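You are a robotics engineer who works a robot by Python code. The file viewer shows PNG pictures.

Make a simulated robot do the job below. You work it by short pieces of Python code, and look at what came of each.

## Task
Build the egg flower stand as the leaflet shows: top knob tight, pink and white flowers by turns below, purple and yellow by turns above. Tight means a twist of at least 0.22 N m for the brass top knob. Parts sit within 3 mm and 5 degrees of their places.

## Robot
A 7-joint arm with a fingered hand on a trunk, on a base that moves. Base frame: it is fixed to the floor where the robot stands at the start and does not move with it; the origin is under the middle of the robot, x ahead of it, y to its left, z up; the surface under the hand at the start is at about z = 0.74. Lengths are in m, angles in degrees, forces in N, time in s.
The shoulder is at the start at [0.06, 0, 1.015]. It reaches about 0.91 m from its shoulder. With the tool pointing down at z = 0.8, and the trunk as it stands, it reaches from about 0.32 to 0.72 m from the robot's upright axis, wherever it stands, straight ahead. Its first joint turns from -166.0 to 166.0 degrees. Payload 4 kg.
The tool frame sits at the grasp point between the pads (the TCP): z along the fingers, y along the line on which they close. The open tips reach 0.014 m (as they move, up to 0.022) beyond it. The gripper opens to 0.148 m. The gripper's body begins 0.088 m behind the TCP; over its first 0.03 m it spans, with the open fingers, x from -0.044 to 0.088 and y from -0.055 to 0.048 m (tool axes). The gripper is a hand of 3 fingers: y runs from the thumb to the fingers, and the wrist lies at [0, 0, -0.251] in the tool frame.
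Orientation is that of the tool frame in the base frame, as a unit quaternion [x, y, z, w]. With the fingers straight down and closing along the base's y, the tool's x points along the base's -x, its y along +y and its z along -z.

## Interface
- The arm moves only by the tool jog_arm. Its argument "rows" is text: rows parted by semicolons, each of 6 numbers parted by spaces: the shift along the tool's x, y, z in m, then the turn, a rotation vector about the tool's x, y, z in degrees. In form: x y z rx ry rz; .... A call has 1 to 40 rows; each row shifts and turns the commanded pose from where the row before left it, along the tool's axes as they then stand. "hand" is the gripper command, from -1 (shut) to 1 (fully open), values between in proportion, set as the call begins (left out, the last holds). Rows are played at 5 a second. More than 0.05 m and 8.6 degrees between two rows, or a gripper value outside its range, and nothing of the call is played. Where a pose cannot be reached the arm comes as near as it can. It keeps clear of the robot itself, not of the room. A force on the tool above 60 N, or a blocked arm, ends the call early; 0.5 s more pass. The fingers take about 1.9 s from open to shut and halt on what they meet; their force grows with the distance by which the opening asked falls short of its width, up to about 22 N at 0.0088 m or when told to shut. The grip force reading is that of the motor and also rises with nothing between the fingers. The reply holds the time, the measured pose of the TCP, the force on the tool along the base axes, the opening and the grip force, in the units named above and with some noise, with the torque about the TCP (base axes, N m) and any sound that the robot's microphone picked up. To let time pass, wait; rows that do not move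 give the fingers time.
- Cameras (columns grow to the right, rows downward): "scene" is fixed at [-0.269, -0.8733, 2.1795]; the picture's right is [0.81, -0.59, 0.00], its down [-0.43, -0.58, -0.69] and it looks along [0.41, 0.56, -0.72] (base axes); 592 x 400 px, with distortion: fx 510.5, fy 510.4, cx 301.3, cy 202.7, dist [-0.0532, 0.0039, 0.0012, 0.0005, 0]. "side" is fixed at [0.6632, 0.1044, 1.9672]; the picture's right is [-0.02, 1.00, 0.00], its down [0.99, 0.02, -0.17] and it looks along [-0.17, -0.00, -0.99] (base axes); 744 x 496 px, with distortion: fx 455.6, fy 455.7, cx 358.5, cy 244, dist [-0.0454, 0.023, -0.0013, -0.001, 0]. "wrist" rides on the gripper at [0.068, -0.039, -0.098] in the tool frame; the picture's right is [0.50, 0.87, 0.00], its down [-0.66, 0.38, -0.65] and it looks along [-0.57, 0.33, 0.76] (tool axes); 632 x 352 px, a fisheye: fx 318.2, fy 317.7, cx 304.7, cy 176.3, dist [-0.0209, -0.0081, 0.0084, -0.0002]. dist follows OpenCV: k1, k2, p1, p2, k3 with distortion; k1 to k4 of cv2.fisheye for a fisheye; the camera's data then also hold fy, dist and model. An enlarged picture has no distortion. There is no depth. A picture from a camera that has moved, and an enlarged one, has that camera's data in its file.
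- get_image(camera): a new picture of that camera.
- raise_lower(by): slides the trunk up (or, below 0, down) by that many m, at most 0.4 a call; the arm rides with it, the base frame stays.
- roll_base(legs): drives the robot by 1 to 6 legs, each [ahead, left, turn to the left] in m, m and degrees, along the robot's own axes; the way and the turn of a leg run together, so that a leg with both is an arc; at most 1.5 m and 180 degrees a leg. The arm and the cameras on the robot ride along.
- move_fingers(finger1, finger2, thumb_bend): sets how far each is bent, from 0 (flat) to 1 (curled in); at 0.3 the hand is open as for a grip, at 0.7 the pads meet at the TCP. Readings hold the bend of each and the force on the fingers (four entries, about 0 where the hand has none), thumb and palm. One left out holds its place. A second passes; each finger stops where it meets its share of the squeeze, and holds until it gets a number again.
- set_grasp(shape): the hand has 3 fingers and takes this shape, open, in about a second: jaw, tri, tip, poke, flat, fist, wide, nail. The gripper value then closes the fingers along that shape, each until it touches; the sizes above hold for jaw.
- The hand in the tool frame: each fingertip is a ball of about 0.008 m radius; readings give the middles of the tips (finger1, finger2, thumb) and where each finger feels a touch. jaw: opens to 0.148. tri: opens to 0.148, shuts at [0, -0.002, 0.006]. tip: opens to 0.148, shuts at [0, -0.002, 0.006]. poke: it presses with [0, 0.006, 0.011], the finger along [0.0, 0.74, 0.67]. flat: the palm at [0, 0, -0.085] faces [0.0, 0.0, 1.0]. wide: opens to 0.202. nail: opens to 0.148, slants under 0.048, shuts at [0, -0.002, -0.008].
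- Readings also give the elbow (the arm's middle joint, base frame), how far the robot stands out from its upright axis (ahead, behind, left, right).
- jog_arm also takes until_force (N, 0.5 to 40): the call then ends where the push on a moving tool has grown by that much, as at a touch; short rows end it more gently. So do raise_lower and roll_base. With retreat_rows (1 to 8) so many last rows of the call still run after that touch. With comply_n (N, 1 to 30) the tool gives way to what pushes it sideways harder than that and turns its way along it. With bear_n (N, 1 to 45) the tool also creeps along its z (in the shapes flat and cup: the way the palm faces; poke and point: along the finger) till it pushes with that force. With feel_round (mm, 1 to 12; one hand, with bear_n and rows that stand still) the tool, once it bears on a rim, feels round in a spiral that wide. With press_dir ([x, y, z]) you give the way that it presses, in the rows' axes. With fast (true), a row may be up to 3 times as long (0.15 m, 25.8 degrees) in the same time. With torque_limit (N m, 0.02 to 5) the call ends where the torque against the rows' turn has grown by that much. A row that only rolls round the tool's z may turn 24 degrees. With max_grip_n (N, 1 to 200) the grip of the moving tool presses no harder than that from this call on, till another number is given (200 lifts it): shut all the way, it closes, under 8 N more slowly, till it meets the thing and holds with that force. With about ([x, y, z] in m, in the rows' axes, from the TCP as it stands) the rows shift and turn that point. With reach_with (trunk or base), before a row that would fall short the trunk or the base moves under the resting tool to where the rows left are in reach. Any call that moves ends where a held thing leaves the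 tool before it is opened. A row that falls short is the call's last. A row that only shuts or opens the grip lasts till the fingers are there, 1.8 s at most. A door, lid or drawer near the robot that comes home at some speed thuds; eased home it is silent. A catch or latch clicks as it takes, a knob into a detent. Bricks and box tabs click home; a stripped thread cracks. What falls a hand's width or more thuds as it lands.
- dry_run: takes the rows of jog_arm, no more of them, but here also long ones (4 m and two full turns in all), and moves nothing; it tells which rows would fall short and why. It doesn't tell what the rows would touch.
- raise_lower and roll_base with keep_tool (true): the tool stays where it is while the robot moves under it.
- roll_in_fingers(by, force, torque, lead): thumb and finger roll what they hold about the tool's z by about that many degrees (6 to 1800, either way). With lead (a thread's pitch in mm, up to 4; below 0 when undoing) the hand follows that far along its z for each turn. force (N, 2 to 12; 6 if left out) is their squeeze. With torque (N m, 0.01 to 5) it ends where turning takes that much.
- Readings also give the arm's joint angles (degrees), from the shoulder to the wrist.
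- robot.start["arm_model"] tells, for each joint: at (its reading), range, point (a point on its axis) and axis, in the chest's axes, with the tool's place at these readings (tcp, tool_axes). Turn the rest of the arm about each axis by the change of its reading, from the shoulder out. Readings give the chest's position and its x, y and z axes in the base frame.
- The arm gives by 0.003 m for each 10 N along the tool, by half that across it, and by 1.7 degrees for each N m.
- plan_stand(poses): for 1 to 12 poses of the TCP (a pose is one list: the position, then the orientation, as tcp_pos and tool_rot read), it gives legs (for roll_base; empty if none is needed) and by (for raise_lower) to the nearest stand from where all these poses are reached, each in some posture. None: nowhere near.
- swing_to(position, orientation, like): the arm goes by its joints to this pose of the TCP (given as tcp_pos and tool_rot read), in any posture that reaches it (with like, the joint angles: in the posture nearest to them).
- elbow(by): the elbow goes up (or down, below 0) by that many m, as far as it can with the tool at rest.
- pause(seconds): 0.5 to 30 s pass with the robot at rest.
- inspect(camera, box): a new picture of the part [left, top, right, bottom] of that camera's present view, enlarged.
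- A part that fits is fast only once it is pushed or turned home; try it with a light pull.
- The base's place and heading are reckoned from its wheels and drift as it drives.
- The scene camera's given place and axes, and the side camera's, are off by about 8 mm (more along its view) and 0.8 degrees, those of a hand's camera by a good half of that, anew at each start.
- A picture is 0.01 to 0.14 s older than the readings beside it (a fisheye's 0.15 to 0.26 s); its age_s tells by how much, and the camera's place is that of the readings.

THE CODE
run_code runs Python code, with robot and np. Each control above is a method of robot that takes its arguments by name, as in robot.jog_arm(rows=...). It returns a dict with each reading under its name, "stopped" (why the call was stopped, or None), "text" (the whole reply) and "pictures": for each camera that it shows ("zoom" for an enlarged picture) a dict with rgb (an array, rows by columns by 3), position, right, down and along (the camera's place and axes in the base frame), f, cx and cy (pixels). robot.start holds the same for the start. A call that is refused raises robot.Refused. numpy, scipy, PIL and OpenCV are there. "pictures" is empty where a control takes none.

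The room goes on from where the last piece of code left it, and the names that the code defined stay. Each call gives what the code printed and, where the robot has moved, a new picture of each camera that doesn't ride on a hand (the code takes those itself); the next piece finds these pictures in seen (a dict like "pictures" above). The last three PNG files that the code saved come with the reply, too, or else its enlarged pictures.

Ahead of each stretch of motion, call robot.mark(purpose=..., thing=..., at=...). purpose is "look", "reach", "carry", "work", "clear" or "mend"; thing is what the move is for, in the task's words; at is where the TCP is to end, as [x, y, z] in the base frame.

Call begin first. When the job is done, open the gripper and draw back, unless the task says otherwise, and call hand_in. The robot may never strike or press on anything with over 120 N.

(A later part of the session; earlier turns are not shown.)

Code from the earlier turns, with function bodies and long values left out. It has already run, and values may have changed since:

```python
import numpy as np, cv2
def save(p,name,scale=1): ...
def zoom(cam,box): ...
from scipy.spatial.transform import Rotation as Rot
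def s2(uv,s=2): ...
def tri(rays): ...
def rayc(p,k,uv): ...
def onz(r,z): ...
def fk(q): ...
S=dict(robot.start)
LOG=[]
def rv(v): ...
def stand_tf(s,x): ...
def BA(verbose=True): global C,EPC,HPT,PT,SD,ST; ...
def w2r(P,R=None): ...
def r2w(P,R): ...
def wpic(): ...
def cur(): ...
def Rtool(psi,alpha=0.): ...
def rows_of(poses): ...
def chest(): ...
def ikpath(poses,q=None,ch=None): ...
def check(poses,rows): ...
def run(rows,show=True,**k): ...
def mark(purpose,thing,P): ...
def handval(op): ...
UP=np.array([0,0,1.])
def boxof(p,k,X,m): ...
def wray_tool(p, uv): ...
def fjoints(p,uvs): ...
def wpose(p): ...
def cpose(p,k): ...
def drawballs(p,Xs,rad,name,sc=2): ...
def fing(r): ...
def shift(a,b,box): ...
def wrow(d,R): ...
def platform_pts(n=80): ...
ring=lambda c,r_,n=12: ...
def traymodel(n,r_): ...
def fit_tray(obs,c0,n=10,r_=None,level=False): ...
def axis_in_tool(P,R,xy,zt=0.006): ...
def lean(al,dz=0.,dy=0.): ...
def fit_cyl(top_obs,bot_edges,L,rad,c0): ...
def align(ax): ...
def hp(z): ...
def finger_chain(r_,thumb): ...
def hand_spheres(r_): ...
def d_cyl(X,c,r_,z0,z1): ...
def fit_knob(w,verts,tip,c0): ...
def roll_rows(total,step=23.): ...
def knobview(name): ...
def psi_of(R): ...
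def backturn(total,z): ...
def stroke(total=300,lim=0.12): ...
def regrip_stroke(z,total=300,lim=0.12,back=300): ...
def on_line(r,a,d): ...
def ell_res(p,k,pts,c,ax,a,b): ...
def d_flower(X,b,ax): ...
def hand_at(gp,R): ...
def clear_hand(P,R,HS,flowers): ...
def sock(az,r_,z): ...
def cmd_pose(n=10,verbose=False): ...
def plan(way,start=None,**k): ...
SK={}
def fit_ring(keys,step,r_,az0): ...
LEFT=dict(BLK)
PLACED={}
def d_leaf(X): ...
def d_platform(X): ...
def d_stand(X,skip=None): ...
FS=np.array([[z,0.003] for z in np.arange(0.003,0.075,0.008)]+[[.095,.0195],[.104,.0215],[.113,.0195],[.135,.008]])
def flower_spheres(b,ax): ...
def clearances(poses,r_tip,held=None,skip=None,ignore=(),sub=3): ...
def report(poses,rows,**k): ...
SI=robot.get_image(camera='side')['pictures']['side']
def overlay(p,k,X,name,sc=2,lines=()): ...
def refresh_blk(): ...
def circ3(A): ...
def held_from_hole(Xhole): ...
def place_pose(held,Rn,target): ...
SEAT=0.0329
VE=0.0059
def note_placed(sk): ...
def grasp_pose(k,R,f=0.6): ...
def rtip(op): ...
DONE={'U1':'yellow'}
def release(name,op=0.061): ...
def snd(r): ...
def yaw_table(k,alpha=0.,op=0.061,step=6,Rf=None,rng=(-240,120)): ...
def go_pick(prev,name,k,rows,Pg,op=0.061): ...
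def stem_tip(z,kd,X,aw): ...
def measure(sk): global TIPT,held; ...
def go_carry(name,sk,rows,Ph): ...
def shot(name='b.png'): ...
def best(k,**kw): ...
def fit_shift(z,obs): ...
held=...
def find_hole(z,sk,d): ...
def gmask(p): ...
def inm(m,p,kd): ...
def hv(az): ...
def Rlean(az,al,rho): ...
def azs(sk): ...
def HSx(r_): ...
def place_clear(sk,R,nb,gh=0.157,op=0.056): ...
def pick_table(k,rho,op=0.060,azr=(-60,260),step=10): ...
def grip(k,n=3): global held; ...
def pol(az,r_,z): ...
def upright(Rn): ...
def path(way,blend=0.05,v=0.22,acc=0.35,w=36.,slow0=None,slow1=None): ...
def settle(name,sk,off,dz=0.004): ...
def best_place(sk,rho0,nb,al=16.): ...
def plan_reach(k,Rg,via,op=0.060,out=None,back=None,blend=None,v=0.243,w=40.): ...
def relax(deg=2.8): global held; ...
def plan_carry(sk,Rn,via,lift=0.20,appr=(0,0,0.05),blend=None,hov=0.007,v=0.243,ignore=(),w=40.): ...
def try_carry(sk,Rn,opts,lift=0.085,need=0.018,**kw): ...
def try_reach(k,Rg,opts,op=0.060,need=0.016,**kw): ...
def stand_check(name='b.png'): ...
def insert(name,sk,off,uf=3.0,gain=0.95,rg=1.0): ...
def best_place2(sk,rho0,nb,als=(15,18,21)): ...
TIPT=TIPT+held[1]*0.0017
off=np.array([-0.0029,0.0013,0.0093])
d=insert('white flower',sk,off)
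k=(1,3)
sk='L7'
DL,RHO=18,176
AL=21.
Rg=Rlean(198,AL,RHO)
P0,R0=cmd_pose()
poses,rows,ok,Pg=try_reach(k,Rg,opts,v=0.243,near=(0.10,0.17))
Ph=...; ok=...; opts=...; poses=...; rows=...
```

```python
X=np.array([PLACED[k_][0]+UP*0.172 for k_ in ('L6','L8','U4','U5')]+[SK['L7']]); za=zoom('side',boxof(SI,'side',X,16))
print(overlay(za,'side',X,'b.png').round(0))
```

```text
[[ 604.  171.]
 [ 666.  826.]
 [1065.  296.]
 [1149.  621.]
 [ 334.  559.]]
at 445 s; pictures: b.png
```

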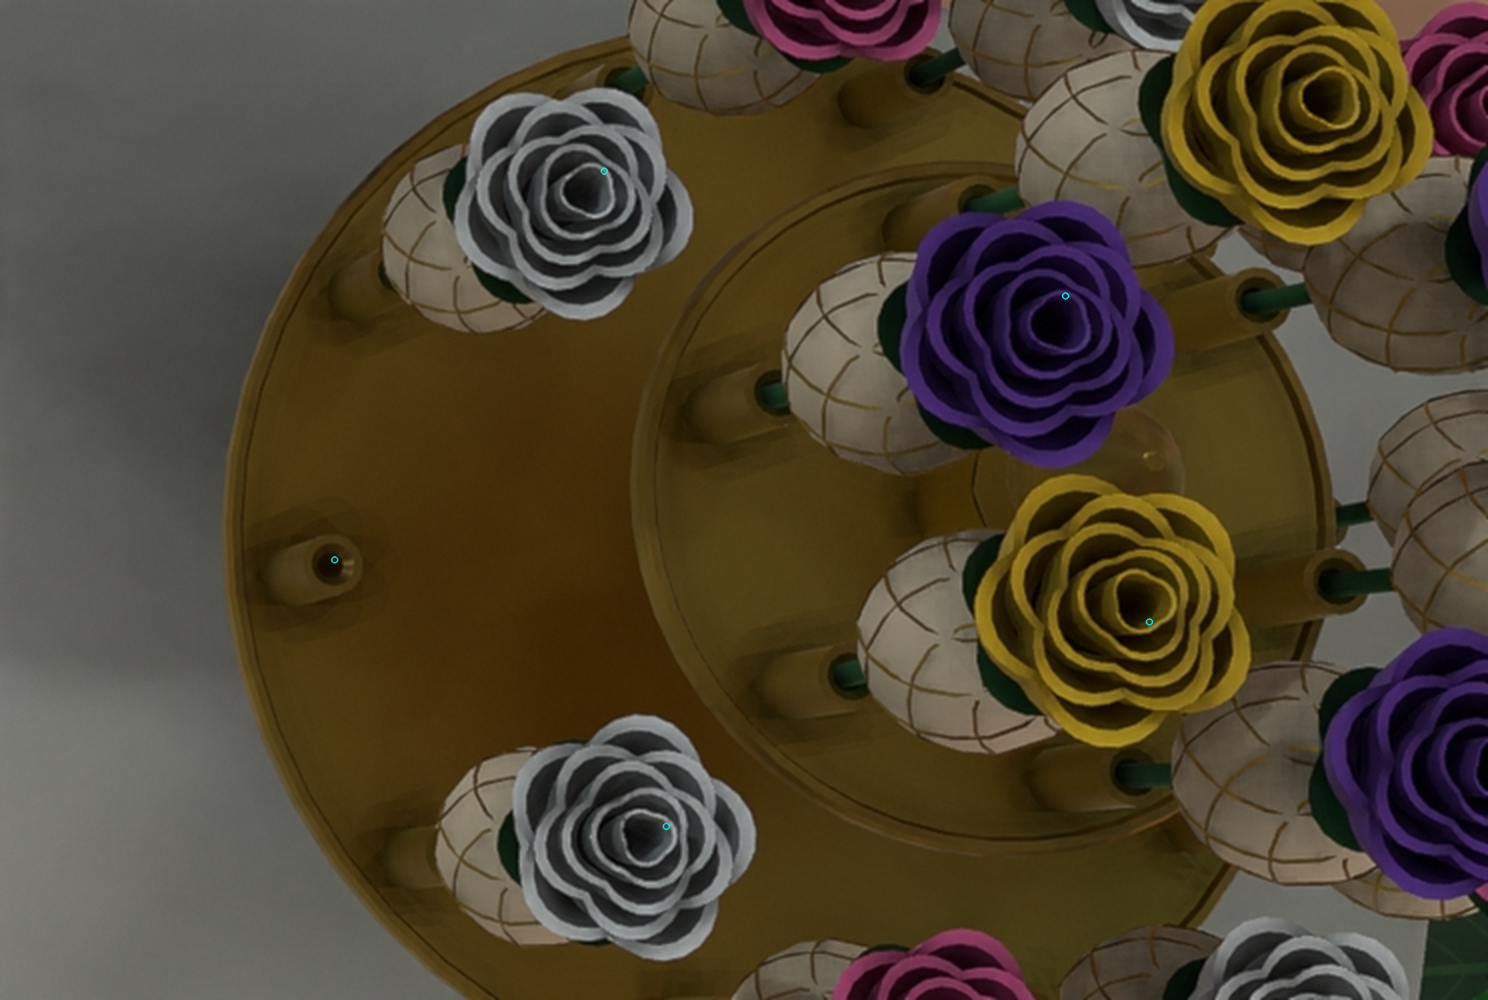

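```python
for k_,uv in {'L6':(588,192),'L8':(649,838),'U4':(1058,322),'U5':(1143,601)}.items():
    b=PLACED[k_][0]; t=onz(rayc(za,'side',s2(uv)),b[2]+0.172); a=(t-b)/np.linalg.norm(t-b); PLACED[k_]=(b,a); print(k_,((t-b)[:2]*1000).round(1),np.degrees(np.arccos(a[2])).round(1))
for dl in range(-6,37,6):
    Ph_,Rh_=place_pose(held,Rlean(azs(sk)+dl,18,RHO),SK[sk]+[0,0,-SEAT-VE])
    c1=clearances([(Ph_+[0,0,0.045],Rh_),(Ph_,Rh_)],0.0283,skip=sk,sub=5); c2=clearances([(Ph_,Rh_),(Ph_-Rh_[:,2]*0.001,Rh_),(Ph_-Rh_[:,2]*0.04,Rh_)],rtip(0.055),skip=sk,sub=5)
    print(dl,{a:float(b[0]) for a,b in c1.items()},'open',{a:float(b[0]) for a,b in list(c2.items())[:3]})
```

```text
L6 [ 4.6 -3.5] 1.9
L8 [ 2.5 -3.5] 1.4
U4 [ 4.9 -1.6] 1.7
U5 [-3.7 -0.9] 1.2
-6 {'L8': 6.0, 'L6': 6.3, 'U4': 11.2, 'stand': 29.2} open {'L8': 2.4, 'L6': 4.2, 'U4': 16.8}
0 {'L6': 5.3, 'L8': 6.0, 'U4': 15.2, 'U5': 26.9} open {'L8': 2.4, 'L6': 2.7, 'U4': 21.6}
6 {'L6': 4.7, 'L8': 6.4, 'U4': 19.2, 'U5': 22.8} open {'L6': 1.6, 'L8': 3.1, 'U4': 26.3}
12 {'L6': 4.6, 'L8': 7.5, 'U5': 18.8, 'U4': 23.3} open {'L6': 1.1, 'L8': 4.5, 'U5': 21.6}
18 {'L6': 5.1, 'L8': 9.2, 'U5': 14.8, 'U4': 26.9} open {'L6': 1.2, 'L8': 6.6, 'U5': 16.1}
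24 {'L6': 6.0, 'U5': 10.4, 'L8': 11.3, 'U4': 27.7} open {'L6': 2.0, 'L8': 9.3, 'U5': 10.7}
30 {'U5': 5.7, 'L6': 7.3, 'L8': 13.8, 'U4': 26.2, 'stand': 28.7} open {'L6': 3.4, 'U5': 5.5, 'L8': 12.6}
36 {'U5': 1.1, 'L6': 9.1, 'L8': 16.9, 'U4': 22.2, 'stand': 27.0} open {'U5': 0.7, 'L6': 5.3, 'L8': 16.2}
at 445 s; pictures: none, as the robot has not moved
```

```python
DL=-5; Rn=Rlean(azs(sk)+DL,18,RHO)
opts=[([(pol(a_,r_,z_),Rlean(264,al_,RHO))],hv(azs(sk))*o_+[0,0,0.024]) for a_,r_,z_,al_,o_ in ((271,0.25,1.045,15,0.018),(274,0.24,1.05,13,0.02),(277,0.23,1.055,12,0.022))]
poses,rows,ok,Ph=try_carry(sk,Rn,opts,v=0.243,need=0.016,near=(0.12,0.17))
if ok: off=go_carry('pink flower',sk,rows,Ph)
```

```text
{'U4': (11.6, 25, 'hand'), 'L6': (21.4, 25, 'held'), 'stand': (21.7, 25, 'held'), 'L8': (27.4, 25, 'held')}
25 rows; every row is in reach
j7 [-114. -118.  -84.] ik 0.0 margins [ 76.  61. 134.  14. 135.  42.  53.]
  moving clearance 30
t 449.9 stopped in row 24: the held thing left the tool; the commanded pose is now the measured one [0.0, 0.0, 0.0, 0.1, 0.1, 0.0] ['heard: thud, thud, thud, thud'] q [-10.9, 3.8, 3.4, 124.9, 24.5, 49.0, -85.5]
model hole [-0.2  1.1  0. ] score 26.9 tip moved [0. 0. 0.] tool [-0.0039 -0.0488  0.1482] OFFSET mm [ -0.  -25.7  29.8] lean [0.2 0.7] meas-cmd [0.1 1.1 1.2]
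at 451 s; pictures: scene, side, m.png
```

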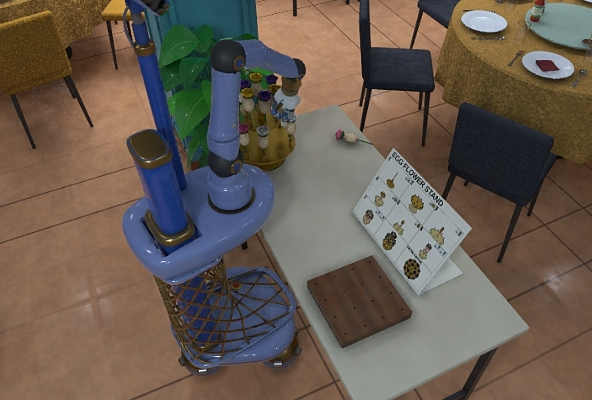

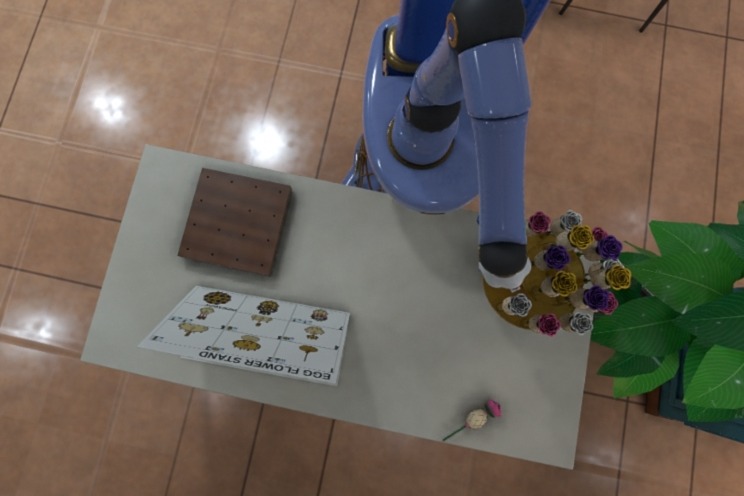

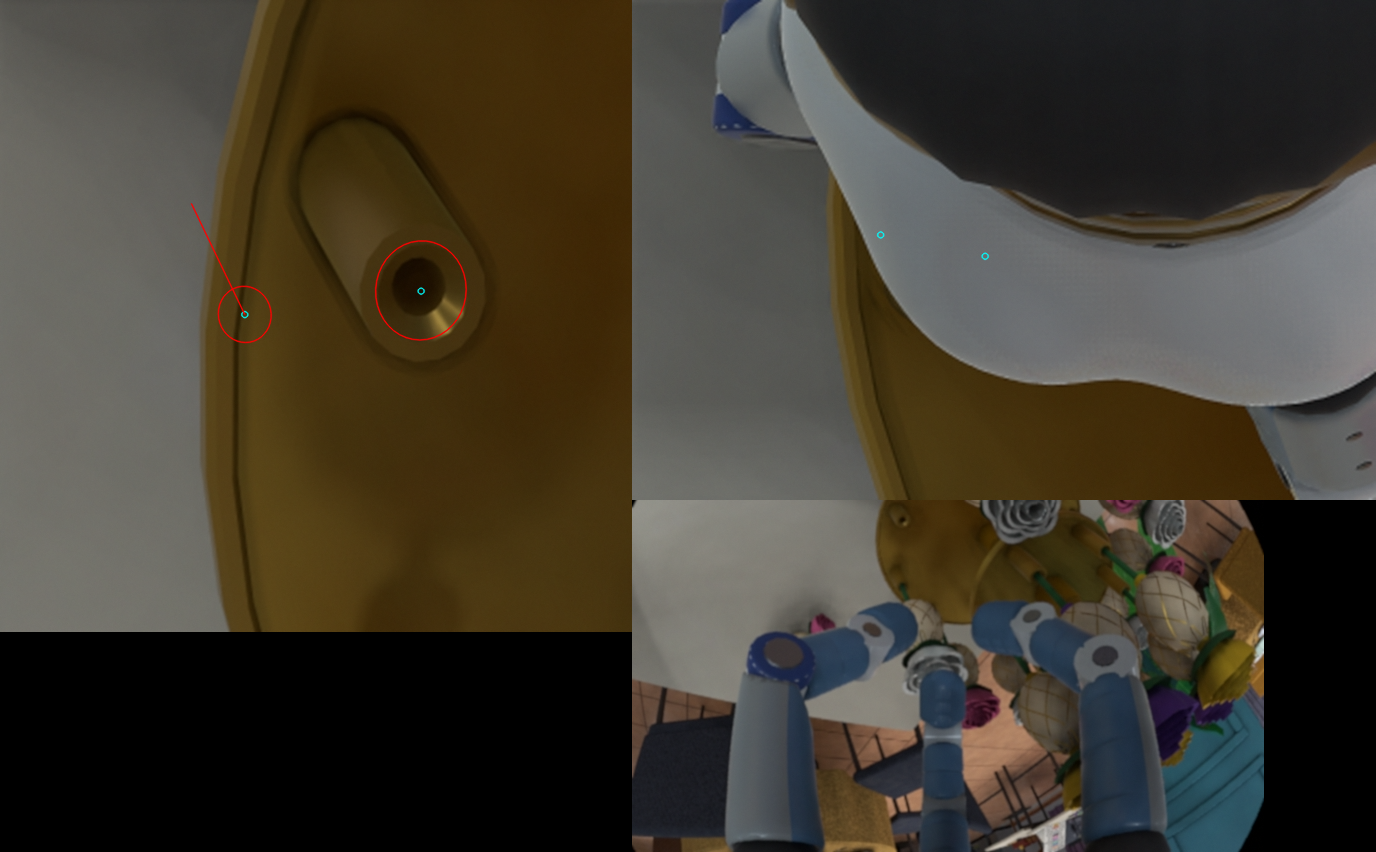

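```python
za=zoom('side',[425,380,535,460]); save(za,'a.png',2)
zb=zoom('scene',[320,112,390,162]); save(zb,'b.png',2)
stand_check('c.png'); print(S['text'])
```

```text
time: 449.9
tcp_pos: [0.5437, 0.4047, 1.0378]
tool_rot: [0.054, 0.985, 0.166, -0.007]
ft_force: [-0.3, -0.2, 0.4]
wrist_torque: [-0.02, 0.01, 0.0]
opening: 0.0232
finger_force: 0.1
shape: jaw
bend: [0.64, 0.65, 0.63]
finger forces: [0.0, 0.0, 0.0, 0.1, 0.1, 0.0]
fingertips: [[0.0173, 0.0091, 0.0061], [-0.0154, 0.009, 0.0062], [0.0, -0.0195, 0.0061]]
joint angles: [-10.9, 3.8, 3.4, 124.9, 24.5, 49.0, -85.5]
elbow: [0.2766, 0.2539, 1.4492]
joints allow a turn about the tool's z of: [260.0, -80.0]
trunk travel left (down, up): [-0.551, 0.039]
robot x, y, heading: [0.1597, 0.2444, -0.2]
stands out: [0.443, 0.317, 0.329, 0.283]
chest position: [0.1587, 0.2424, 1.115]
chest axes: [[1.0, -0.0048, -0.0002], [0.0048, 1.0, -0.0003], [0.0002, 0.0003, 1.0]]
heard: thud, thud, thud, thud
stopped in row 24: the held thing left the tool; the commanded pose is now the measured one
at 451 s; pictures: a.png, b.png, c.png
```

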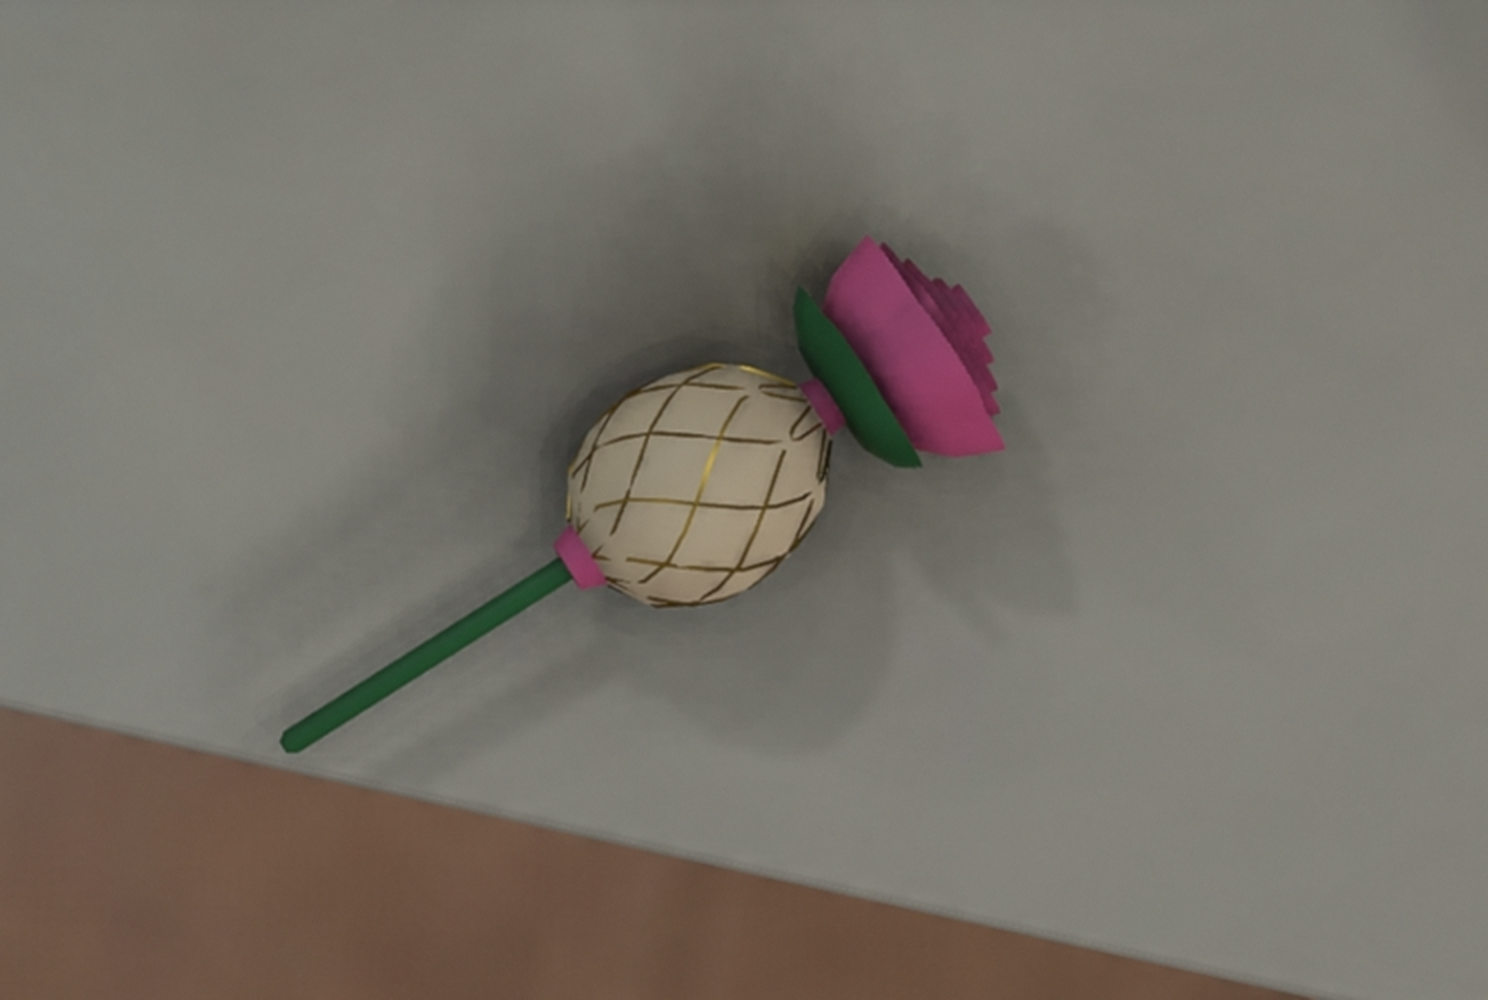

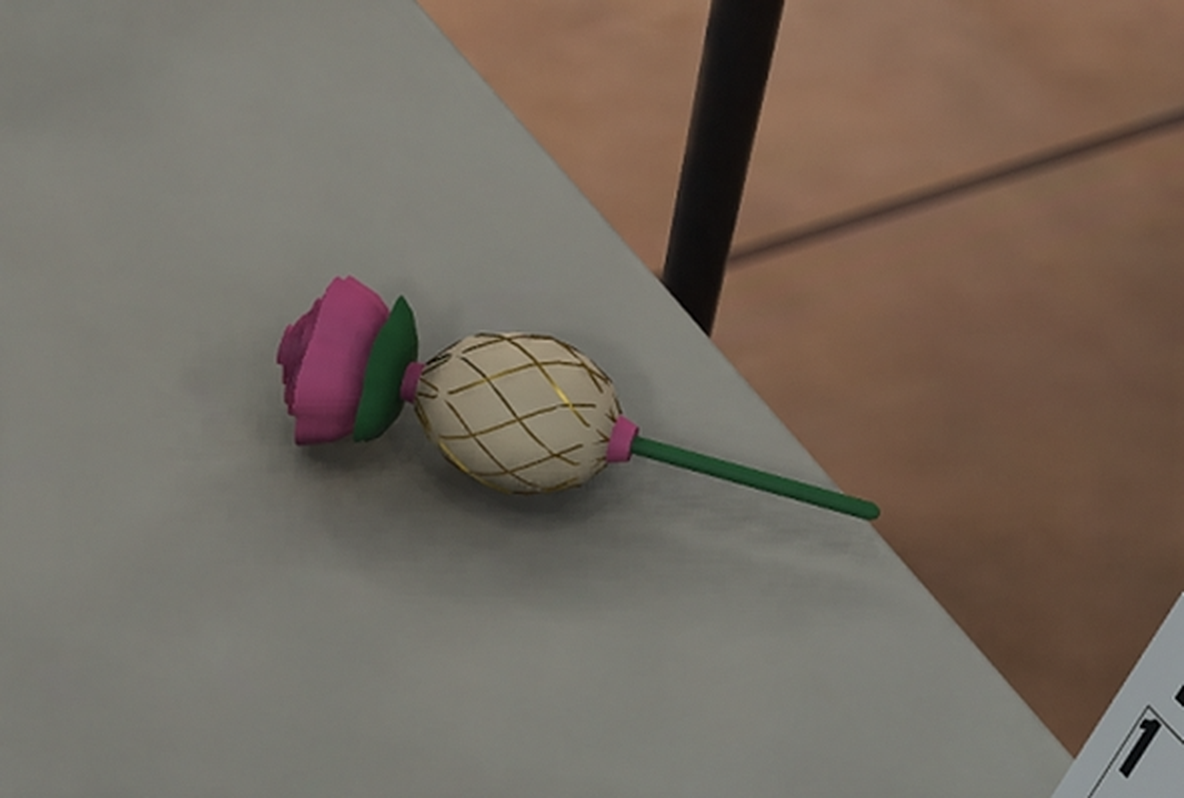

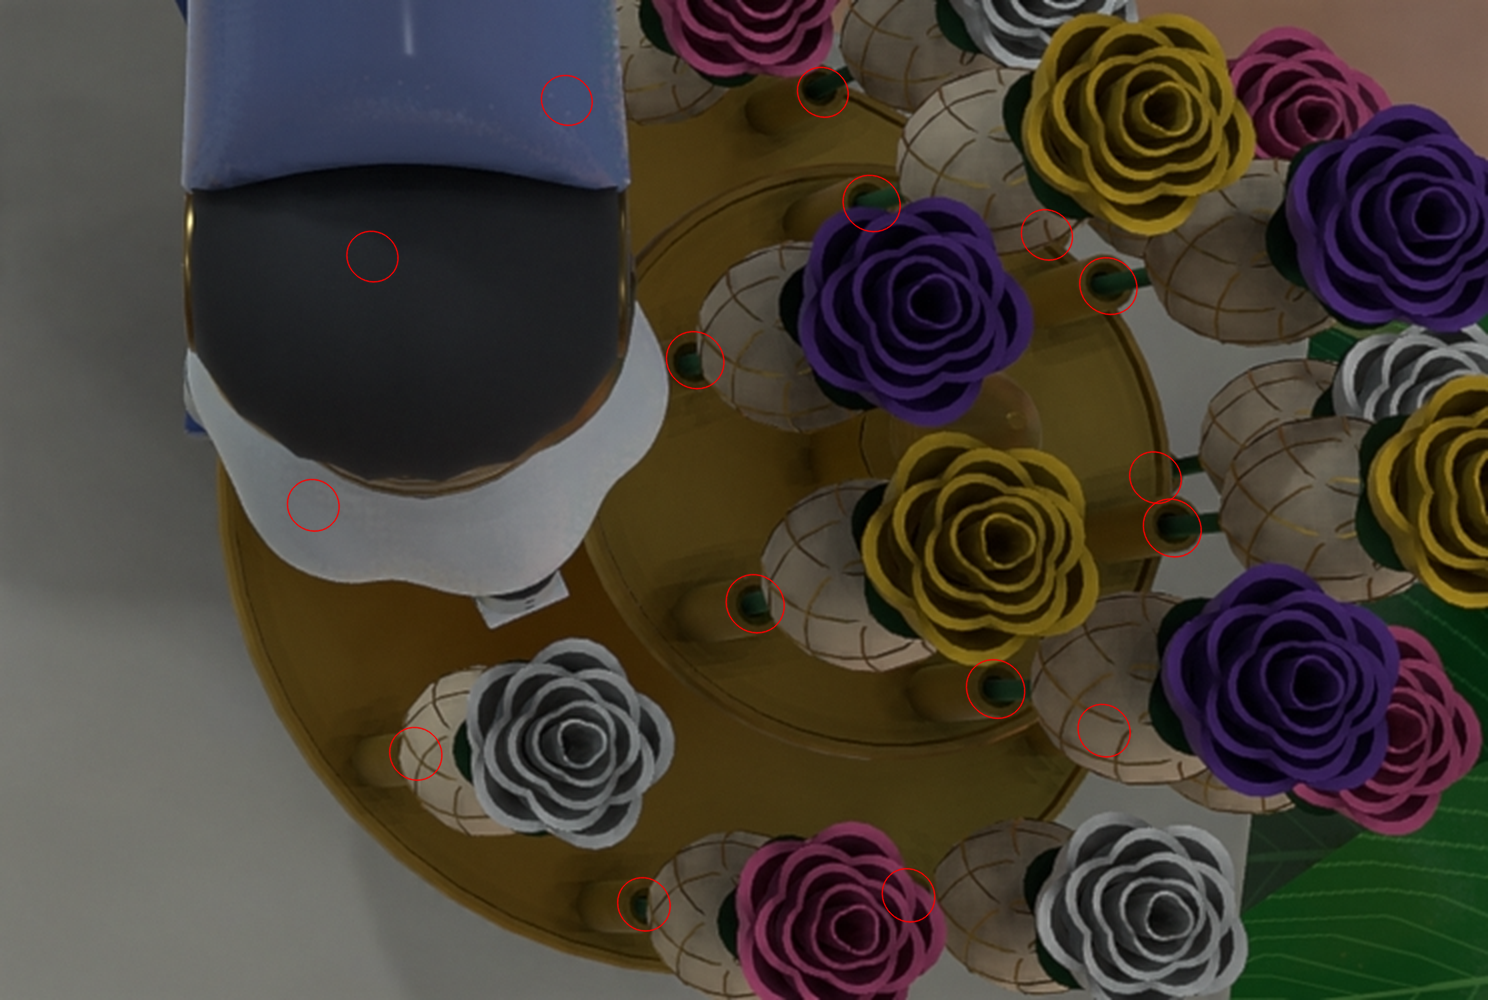

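```python
obs={'tip':((293,740),(870,512)),'c1':((580,558),(622,441)),'c2':((822,406),(411,382))}; FP={}
for nm,(u1,u2) in obs.items():
    FP[nm],e=tri([rayc(za,'side',s2(u1)),rayc(zb,'scene',s2(u2))]); print(nm,FP[nm].round(4),np.round(e,4))
fa=FP['c2']-FP['tip']; print('len',np.linalg.norm(fa),np.linalg.norm(FP['c1']-FP['tip'])); fa/=np.linalg.norm(fa); print('axis',fa,np.degrees(np.arctan2(fa[1],fa[0])))
def prof(uv):
    X=onz(rayc(za,'side',s2(uv)),FP['c1'][2]); v=X-FP['tip']; return round((v@fa+VE)*1000,1),round(np.cross(fa,v)[2]*1000,1)
for uv in [(570,490),(585,430),(630,385),(680,368),(720,363),(770,372),(828,470),(815,525),(780,568),(720,598),(660,607),(620,595),(800,288),(920,465),(868,237),(1004,448),(828,290),(925,455),(960,285),(990,330)]: print(uv,prof(uv))
for uv in [(0,707),(700,862),(1320,998)]: print('edge',onz(rayc(za,'side',s2(uv)),0.741).round(4))
print(FS.round(4))
```

```text
tip [0.9481 0.3303 0.7549] [0.0001 0.0001]
c1 [0.9101 0.39   0.7586] [0.0002 0.0002]
c2 [0.8779 0.4412 0.7611] [0.0003 0.0003]
len 0.13134489170861519 0.07084636071748807
axis [-0.53424458  0.84401097  0.04720385] 122.3331142400556
(570, 490) (np.float64(82.6), np.float64(12.6))
(585, 430) (np.float64(91.9), np.float64(20.9))
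(630, 385) (np.float64(104.9), np.float64(23.6))
(680, 368) (np.float64(115.8), np.float64(21.0))
(720, 363) (np.float64(123.6), np.float64(17.4))
(770, 372) (np.float64(131.6), np.float64(10.5))
(828, 470) (np.float64(131.1), np.float64(-12.1))
(815, 525) (np.float64(122.7), np.float64(-19.8))
(780, 568) (np.float64(111.6), np.float64(-23.1))
(720, 598) (np.float64(97.6), np.float64(-21.5))
(660, 607) (np.float64(85.9), np.float64(-16.5))
(620, 595) (np.float64(80.1), np.float64(-10.2))
(800, 288) (np.float64(146.4), np.float64(21.3))
(920, 465) (np.float64(148.2), np.float64(-21.3))
(868, 237) (np.float64(164.4), np.float64(22.4))
(1004, 448) (np.float64(165.2), np.float64(-27.6))
(828, 290) (np.float64(151.2), np.float64(17.9))
(925, 455) (np.float64(150.2), np.float64(-20.2))
(960, 285) (np.float64(175.6), np.float64(4.3))
(990, 330) (np.float64(176.0), np.float64(-6.5))
edge [0.946  0.2712 0.741 ]
edge [0.9738 0.4185 0.741 ]
edge [0.998 0.548 0.741]
[[0.003  0.003 ]
 [0.011  0.003 ]
 [0.019  0.003 ]
 [0.027  0.003 ]
 [0.035  0.003 ]
 [0.043  0.003 ]
 [0.051  0.003 ]
 [0.059  0.003 ]
 [0.067  0.003 ]
 [0.095  0.0195]
 [0.104  0.0215]
 [0.113  0.0195]
 [0.135  0.008 ]]
at 451 s; pictures: none, as the robot has not moved
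```

```python
EGG=FP['tip']+fa*(0.1055-VE); print(EGG)
FB=FP['tip']-fa*VE
# collision profile of the flower about its axis (z from the model's stem end)
def d_prof(X,b,ax,rose=0.0235):
    v=X-b; z=v@ax; r_=np.linalg.norm(v-z[...,None]*ax,axis=-1)
    def box(z0,z1,R_):
        dz=np.maximum(z0-z,z-z1); dr=r_-R_; return np.where((dz>0)&(dr>0),np.hypot(dz,dr),np.maximum(dz,dr))
    t=np.linspace(0,np.pi,90); ez=0.1055+0.0285*np.cos(t); er=0.0215*np.sin(t)
    de=np.hypot(z[...,None]-ez,r_[...,None]-er).min(-1)*np.where(((z-0.1055)/0.0285)**2+(r_/0.0215)**2<1,-1,1)
    return de,np.minimum.reduce([box(0.003,0.14,0.0025),box(0.074,0.08,0.006),box(0.132,0.142,0.006),box(0.141,0.169,rose)])
DIRS=np.array([[np.cos(np.radians(a)),np.sin(np.radians(a)),0] for a in (30,150,270)])
def egg_grip(R,b,ax,up=0.0):
    """TCP pose with equal finger radii on the egg; returns P, radius, contact normals (tool)"""
    c=b+ax*0.1055-R[:,2]*up; rs=np.linspace(0.045,0.02,251)
    for it in range(4):
        rr=[]
        for dv in DIRS:
            de,_=d_prof(c+np.outer(rs,R@dv),b,ax); rr.append(rs[np.argmax(de<0.0072)])
        rr=np.array(rr); c=c+R@(DIRS.T@(rr-rr.mean()))/1.5
    N=[]
    for dv in DIRS:
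        p=c+R@dv*rr.mean(); g=np.array([d_prof((p+e*2e-4)[None],b,ax)[0][0]-d_prof((p-e*2e-4)[None],b,ax)[0][0] for e in np.eye(3)]); N.append(R.T@g/np.linalg.norm(g))
    return hand_at(c,R),rr.mean(),np.array(N)
def arm_pts(q,ch=None):
    c,A=chest() if ch is None else ch; p,r,ax,pt=fk(q); J=np.array([r2w(c+A@x,np.eye(3))[0] for x in pt[[1,3,5]]])
    return np.r_[np.linspace(J[0],J[1],12),np.linspace(J[1],J[2],12)]
def arm_clear(q,ch=None,rad=0.05):
    X=arm_pts(q,ch); return min((d_flower(X,b,a).min()-rad,k_) for k_,(b,a) in PLACED.items())
faz=np.degrees(np.arctan2(fa[1],fa[0])); res=[]
for tau in (20,25,30,35):
    for lam in (0,10,20,30):
        for rho in (-20,-10,0,10):
            R=Rlean(faz+lam,tau,rho)   # thumb high (toward the stem)
            P,rc,N=egg_grip(R,FB,fa); Ho=HSx(rc+0.006); X=P+Ho[:,:3]@R.T
            tb=(X[:,2]-Ho[:,3]).min()-0.7395; fo=(d_prof(X,FB,fa)[1]-Ho[:,3]).min(); Hc=HSx(rc); fc=(d_prof(P+Hc[:,:3]@R.T,FB,fa)[1]-Hc[:,3]).min()
            ang=np.degrees(np.arccos((N*DIRS).sum(1))); wd=np.linalg.norm(P-0.251*R[:,2]-[0.222,0.245,1.114])
            res.append((tau,lam,rho,round(rc*1000,1),round(tb*1000,1),round(fo*1000,1),round(fc*1000,1),ang.round(0).tolist(),round(wd,3),round(np.degrees(np.arccos(-R[:,2]@fa)))))
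for x in res:
    if x[4]>1.5 and x[5]>1.5 and x[6]>0.5: print(tuple(float(v) if not isinstance(v,list) else v for v in x))
```

```text
[0.8948685  0.41439364 0.75961566]
(25.0, 0.0, -10.0, 30.8, 3.2, 5.8, 2.6, [16.0, 7.0, 10.0], 0.678, 62.0)
(25.0, 0.0, 0.0, 30.8, 5.6, 5.0, 1.7, [13.0, 13.0, 11.0], 0.679, 62.0)
(25.0, 0.0, 10.0, 30.8, 3.2, 5.8, 2.6, [7.0, 17.0, 10.0], 0.68, 62.0)
(25.0, 10.0, -10.0, 30.8, 3.4, 4.9, 1.5, [10.0, 10.0, 13.0], 0.661, 63.0)
(25.0, 10.0, 0.0, 30.8, 5.5, 5.4, 2.6, [8.0, 13.0, 10.0], 0.662, 63.0)
(25.0, 20.0, -10.0, 30.9, 3.3, 4.6, 2.4, [11.0, 17.0, 14.0], 0.645, 64.0)
(30.0, 0.0, 0.0, 30.6, 4.3, 7.3, 3.9, [12.0, 12.0, 13.0], 0.678, 57.0)
(30.0, 10.0, -10.0, 30.6, 1.6, 7.0, 3.7, [11.0, 10.0, 12.0], 0.657, 58.0)
(30.0, 10.0, 0.0, 30.6, 4.1, 5.4, 3.2, [9.0, 15.0, 14.0], 0.658, 58.0)
(30.0, 20.0, -10.0, 30.7, 1.6, 4.3, 2.4, [5.0, 17.0, 11.0], 0.638, 59.0)
(35.0, 0.0, 0.0, 30.3, 3.0, 9.5, 5.9, [9.0, 9.0, 11.0], 0.678, 52.0)
(35.0, 10.0, 0.0, 30.4, 2.8, 5.7, 2.9, [5.0, 10.0, 11.0], 0.654, 53.0)
at 451 s; pictures: none, as the robot has not moved
```

```python
zb2=zoom('scene',[130,170,370,400]); cx,cy=0.16,0.244
lines=[[np.array([x,cy,z_]) for z_ in np.linspace(0,0.9,10)] for x in (0.16,0.26,0.36,0.42)]+[[np.array([x,cy,z_]) for x in (0.16,0.42)] for z_ in (0.3,0.5,0.7)]
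overlay(zb2,'scene',[],'a.png',lines=lines)
za2=zoom('side',[300,60,560,260]); save(za2,'b.png',2)
for uv in [(146,146),(345,184),(470,214),(601,239),(573,468),(81,359)]: print(onz(rayc(SI,'side',uv),0.741).round(3))
Rg=Rlean(faz+10,30,0); Pg,rc,N=egg_grip(Rg,FB,fa); Pr,Rr=w2r(Pg,Rg)
print(robot.plan_stand(poses=[list(map(float,Pr))+list(map(float,Rot.from_matrix(Rr).as_quat()))])['text'])
print([ (l['time'],l.get('robot x, y, heading')) for l in LOG if l.get('robot x, y, heading')!=LOG[-1].get('robot x, y, heading')][-3:])
```

```text
[ 0.175 -0.509  0.741]
[0.275 0.062 0.741]
[0.353 0.411 0.741]
[0.416 0.778 0.741]
[1.017 0.668 0.741]
[ 0.771 -0.624  0.741]
legs: [[0.15, 0.0, 0.0], [0.0, 0.0, -15.0]]
by: -0.1
[(161.1, [0.2171, 0.2992, -0.4]), (163.8, [0.2171, 0.2992, -0.4]), (165.4, [0.1595, 0.2442, -0.2])]
at 451 s; pictures: scene, side, a.png, b.png
```

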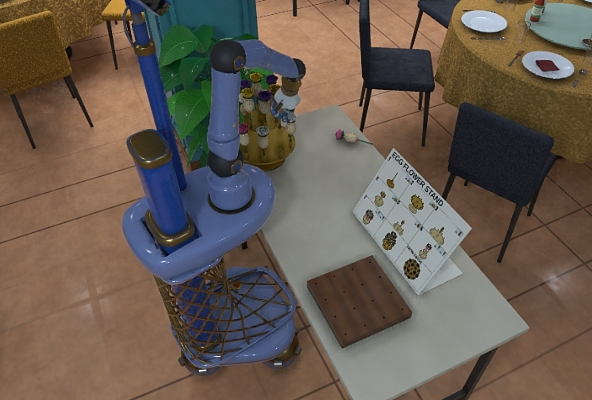

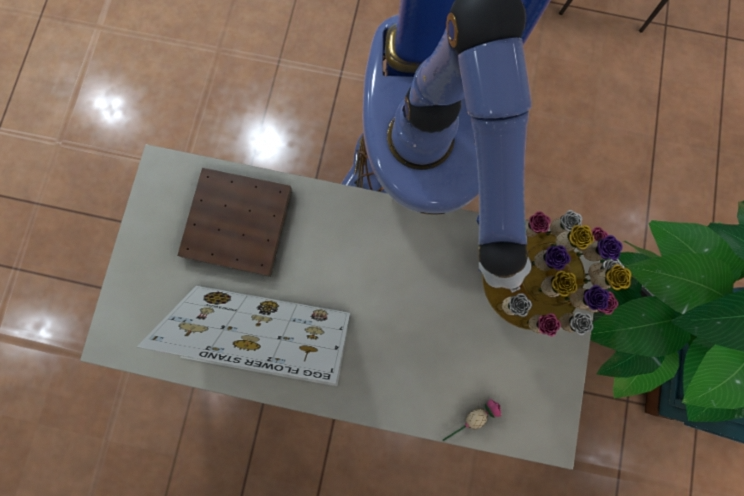

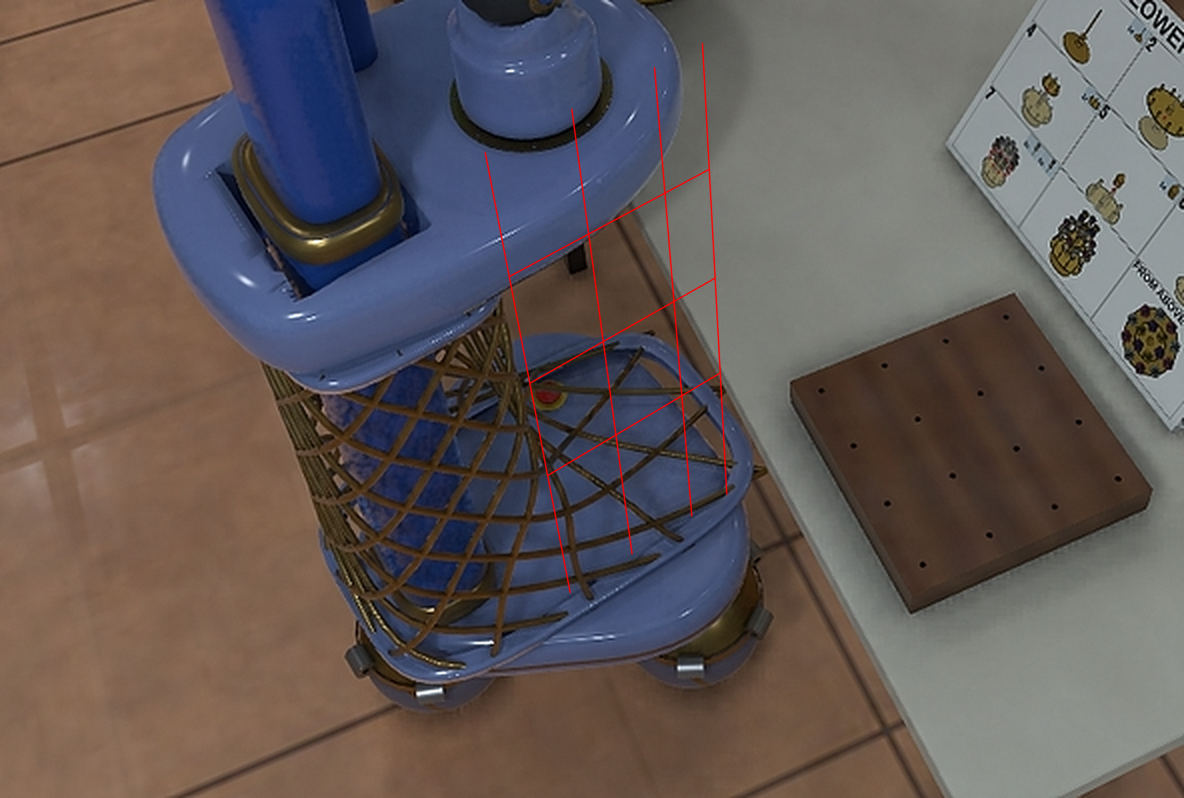

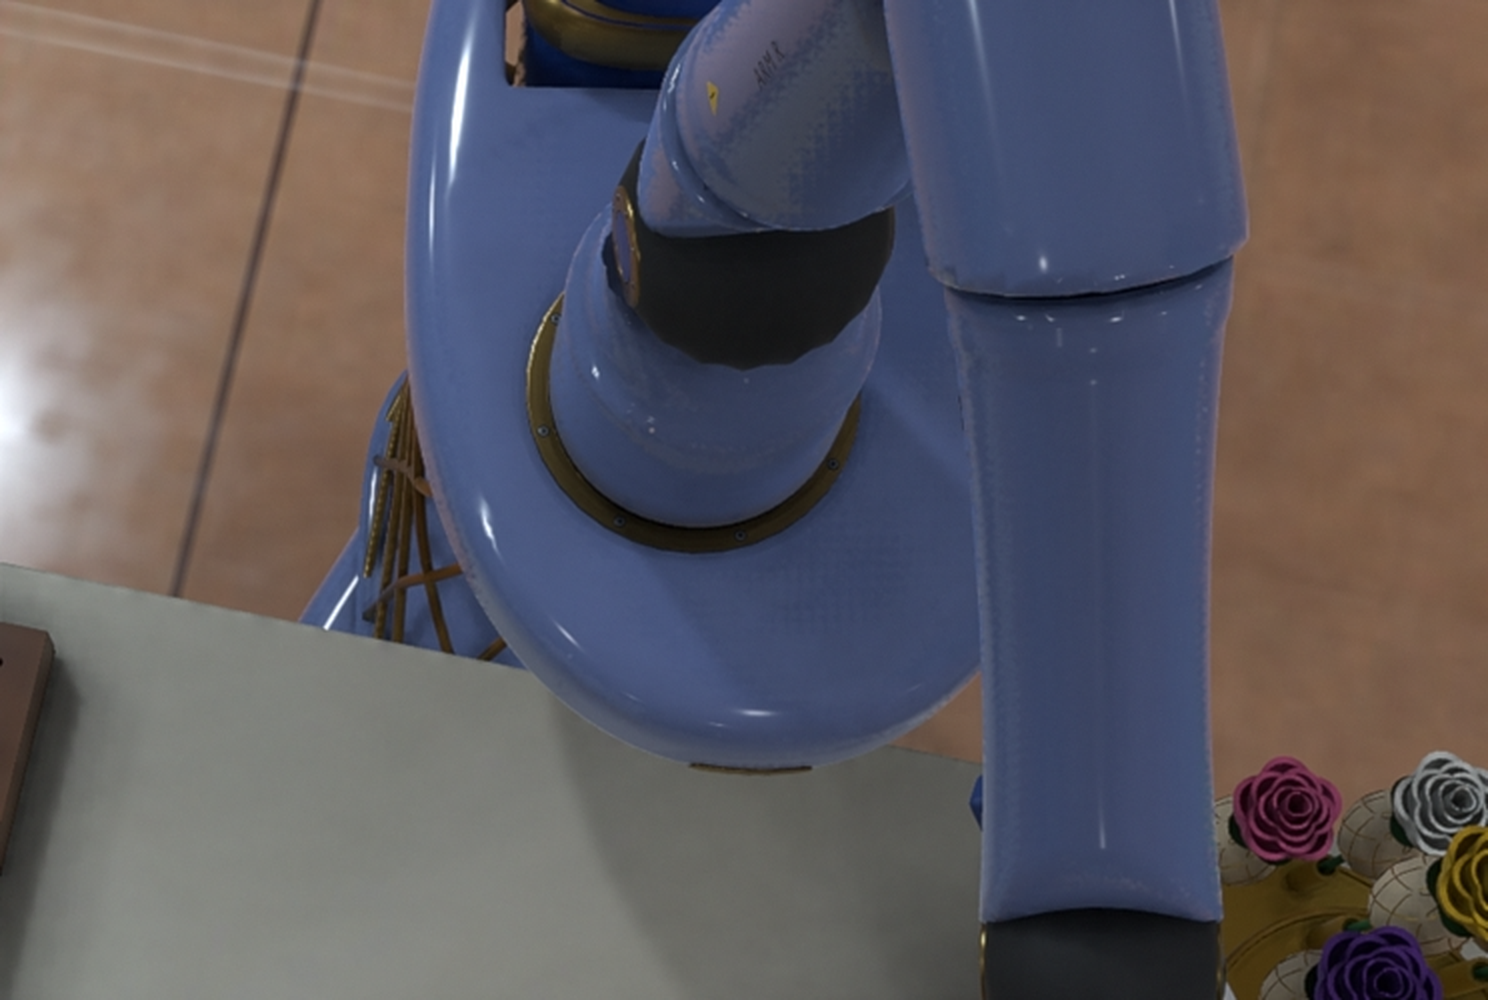

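```python
def egg_place(Rg,Pg,az,dz=0.0):
    """hand pose with the flower upright in L7, hand leaning toward az"""
    e=Rg.T@(FB-Pg); a=Rg.T@fa; R=align(Rg@a)@Rg; n=-R[:,2]; R=rv(UP*np.radians(az-np.degrees(np.arctan2(n[1],n[0]))))@R
    return SK['L7']+[0,0,-SEAT-VE+dz]-R@e,R,(e,a)
for tau,lam,rho in ((25,10,0),(30,10,0),(35,5,0),(30,5,0)):
    Rg=Rlean(faz+lam,tau,rho); Pg,rc,N=egg_grip(Rg,FB,fa); print(tau,lam,rho)
    for az in (263,273,283,293):
        Pp,Rp,hd=egg_place(Rg,Pg,az)
        c1=clearances([(Pp+[0,0,0.045],Rp),(Pp,Rp)],rc,skip=None,sub=5); c2=clearances([(Pp,Rp),(Pp-Rp[:,2]*0.001,Rp),(Pp-Rp[:,2]*0.05,Rp)],rc+0.005,sub=6)
        print('  ',az,{a:float(b[0]) for a,b in c1.items()},'open',{a:float(b[0]) for a,b in list(c2.items())[:3]},'wrist',(Pp-0.251*Rp[:,2]).round(3))
```

```text
25 10 0
   263 {'L6': -6.2, 'L8': 9.4, 'stand': 27.1} open {'L6': 0.3, 'L8': 11.6, 'stand': 27.5} wrist [0.517 0.208 1.035]
   273 {'L6': -0.2, 'L8': 5.5, 'stand': 26.7} open {'L6': 5.4, 'L8': 7.2, 'stand': 26.2} wrist [0.557 0.207 1.035]
   283 {'L8': 2.5, 'L6': 6.7, 'stand': 22.3} open {'L8': 3.0, 'L6': 9.7, 'stand': 21.1} wrist [0.597 0.213 1.035]
   293 {'L8': -2.8, 'L6': 12.3, 'stand': 18.1} open {'L8': -3.6, 'L6': 13.6, 'stand': 16.3} wrist [0.635 0.225 1.035]
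30 10 0
   263 {'L6': -7.0, 'L8': 7.7, 'stand': 26.6} open {'L6': -0.4, 'L8': 9.5, 'stand': 26.9} wrist [0.518 0.219 1.055]
   273 {'L6': -1.4, 'L8': 4.6, 'stand': 25.0} open {'L6': 4.7, 'L8': 6.0, 'stand': 24.4} wrist [0.557 0.218 1.055]
   283 {'L8': 1.1, 'L6': 5.4, 'stand': 20.7} open {'L8': 0.1, 'L6': 9.2, 'stand': 19.3} wrist [0.594 0.223 1.055]
   293 {'L8': -4.3, 'L6': 11.4, 'stand': 16.6} open {'L8': -5.7, 'L6': 13.0, 'stand': 14.5} wrist [0.63  0.235 1.055]
35 5 0
   263 {'L6': -7.5, 'L8': 5.2, 'stand': 24.3} open {'L6': -3.2, 'L8': 8.2, 'stand': 23.9} wrist [0.52  0.232 1.075]
   273 {'L6': -2.6, 'L8': 1.9, 'stand': 25.3} open {'L8': 4.1, 'L6': 4.4, 'stand': 24.7} wrist [0.555 0.231 1.075]
   283 {'L8': -1.8, 'L6': 2.7, 'stand': 20.8} open {'L8': -2.4, 'L6': 8.3, 'stand': 19.4} wrist [0.591 0.236 1.075]
   293 {'L8': -7.8, 'L6': 8.4, 'stand': 16.5} open {'L8': -9.8, 'L6': 11.6, 'stand': 14.3} wrist [0.625 0.247 1.075]
30 5 0
   263 {'L6': -6.1, 'L8': 7.0, 'stand': 25.1} open {'L6': -0.5, 'L8': 10.2, 'stand': 24.8} wrist [0.518 0.22  1.056]
   273 {'L6': -1.6, 'L8': 2.9, 'stand': 26.7} open {'L6': 5.3, 'L8': 6.0, 'stand': 26.4} wrist [0.556 0.218 1.056]
   283 {'L8': -0.1, 'L6': 4.2, 'stand': 22.1} open {'L8': 0.7, 'L6': 9.1, 'stand': 21.0} wrist [0.594 0.224 1.056]
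   293 {'L8': -6.0, 'L6': 9.5, 'stand': 17.8} open {'L8': -6.9, 'L6': 12.4, 'stand': 15.9} wrist [0.63  0.236 1.056]
at 451 s; pictures: none, as the robot has not moved
```

```python
Rg=Rlean(faz+10,30,0); Pg,rc,N=egg_grip(Rg,FB,fa); LEFT['lying']=(FB,fa)
P0,R0=cmd_pose(); sh=np.array([0.06,-0.03,0])
print(clearances([(P0,R0),(P0+sh,R0)],0.0195,sub=8))
c,A=chest(); q,e=ikpath([(Pg,Rg)]*6,q=np.array([-25,50,0,60,20,60,-110.]),ch=(c+sh,A)); print(q[-1].round(0),e,arm_clear(q[-1],(c+sh,A)))
Pp,Rp,hd=egg_place(Rg,Pg,280); q,e=ikpath([(Pp,Rp)]*6,q=np.array([0,20,0,130,50,60,-120.]),ch=(c+sh,A)); print(q[-1].round(0),e)
```

```text
{}
[-31.  76.  -5.  55. -34.  48. -79.] 1.9368957033236817e-05 (np.float64(0.03277574142624286), 'U5')
[  58.   70.   67.  137.  -14.   21. -103.] 0.00041567695947475493
at 451 s; pictures: scene, side
```

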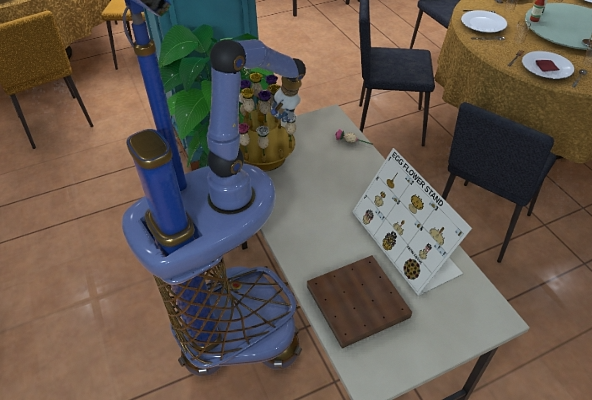

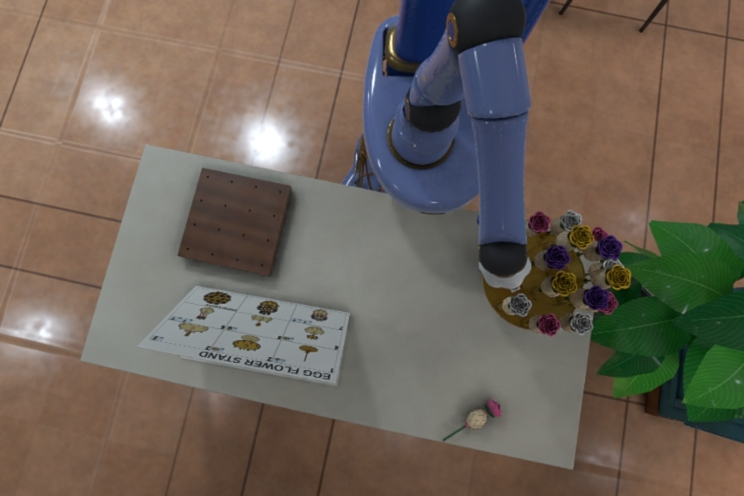

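```python
sh=np.array([0.06,-0.045,0])
Rm=Rlean(200,8,-95)
way=[(np.array([0.76,0.33,0.98])-sh,Rlean(150,10,-30)),(Pg-sh+[0,0,0.06],Rg),(Pg-sh,Rg),(Pg-sh+[0,0,0.08],Rg),(np.array([0.68,0.30,0.98])-sh,Rlean(280,30,178)),(Pp-sh+[0,-0.05,0.05],Rp),(Pp-sh+[0,0,0.042],Rp),(Pp-sh,Rp)]
print(robot.dry_run(rows=';'.join(rows_of([(P0,R0)]+way)))['text'][:500])
q,e=ikpath([(Pg,Rg)]*6,q=np.array([-25,50,0,60,20,60,-110.]),ch=(c+sh,A)); print(q[-1].round(0),e,arm_clear(q[-1],(c+sh,A)), psi_of(Rp))
```

```text
every row is in reach
fingertips at the last pose, as now bent (base frame): [[0.476, 0.476, 0.92], [0.489, 0.48, 0.922], [0.487, 0.472, 0.912]]
[-32.  77.  -4.  51. -33.  51. -80.] 2.2553633246407973e-05 (np.float64(0.0358976869523452), 'U5') 121.45870271312116
at 451 s; pictures: scene, side
```

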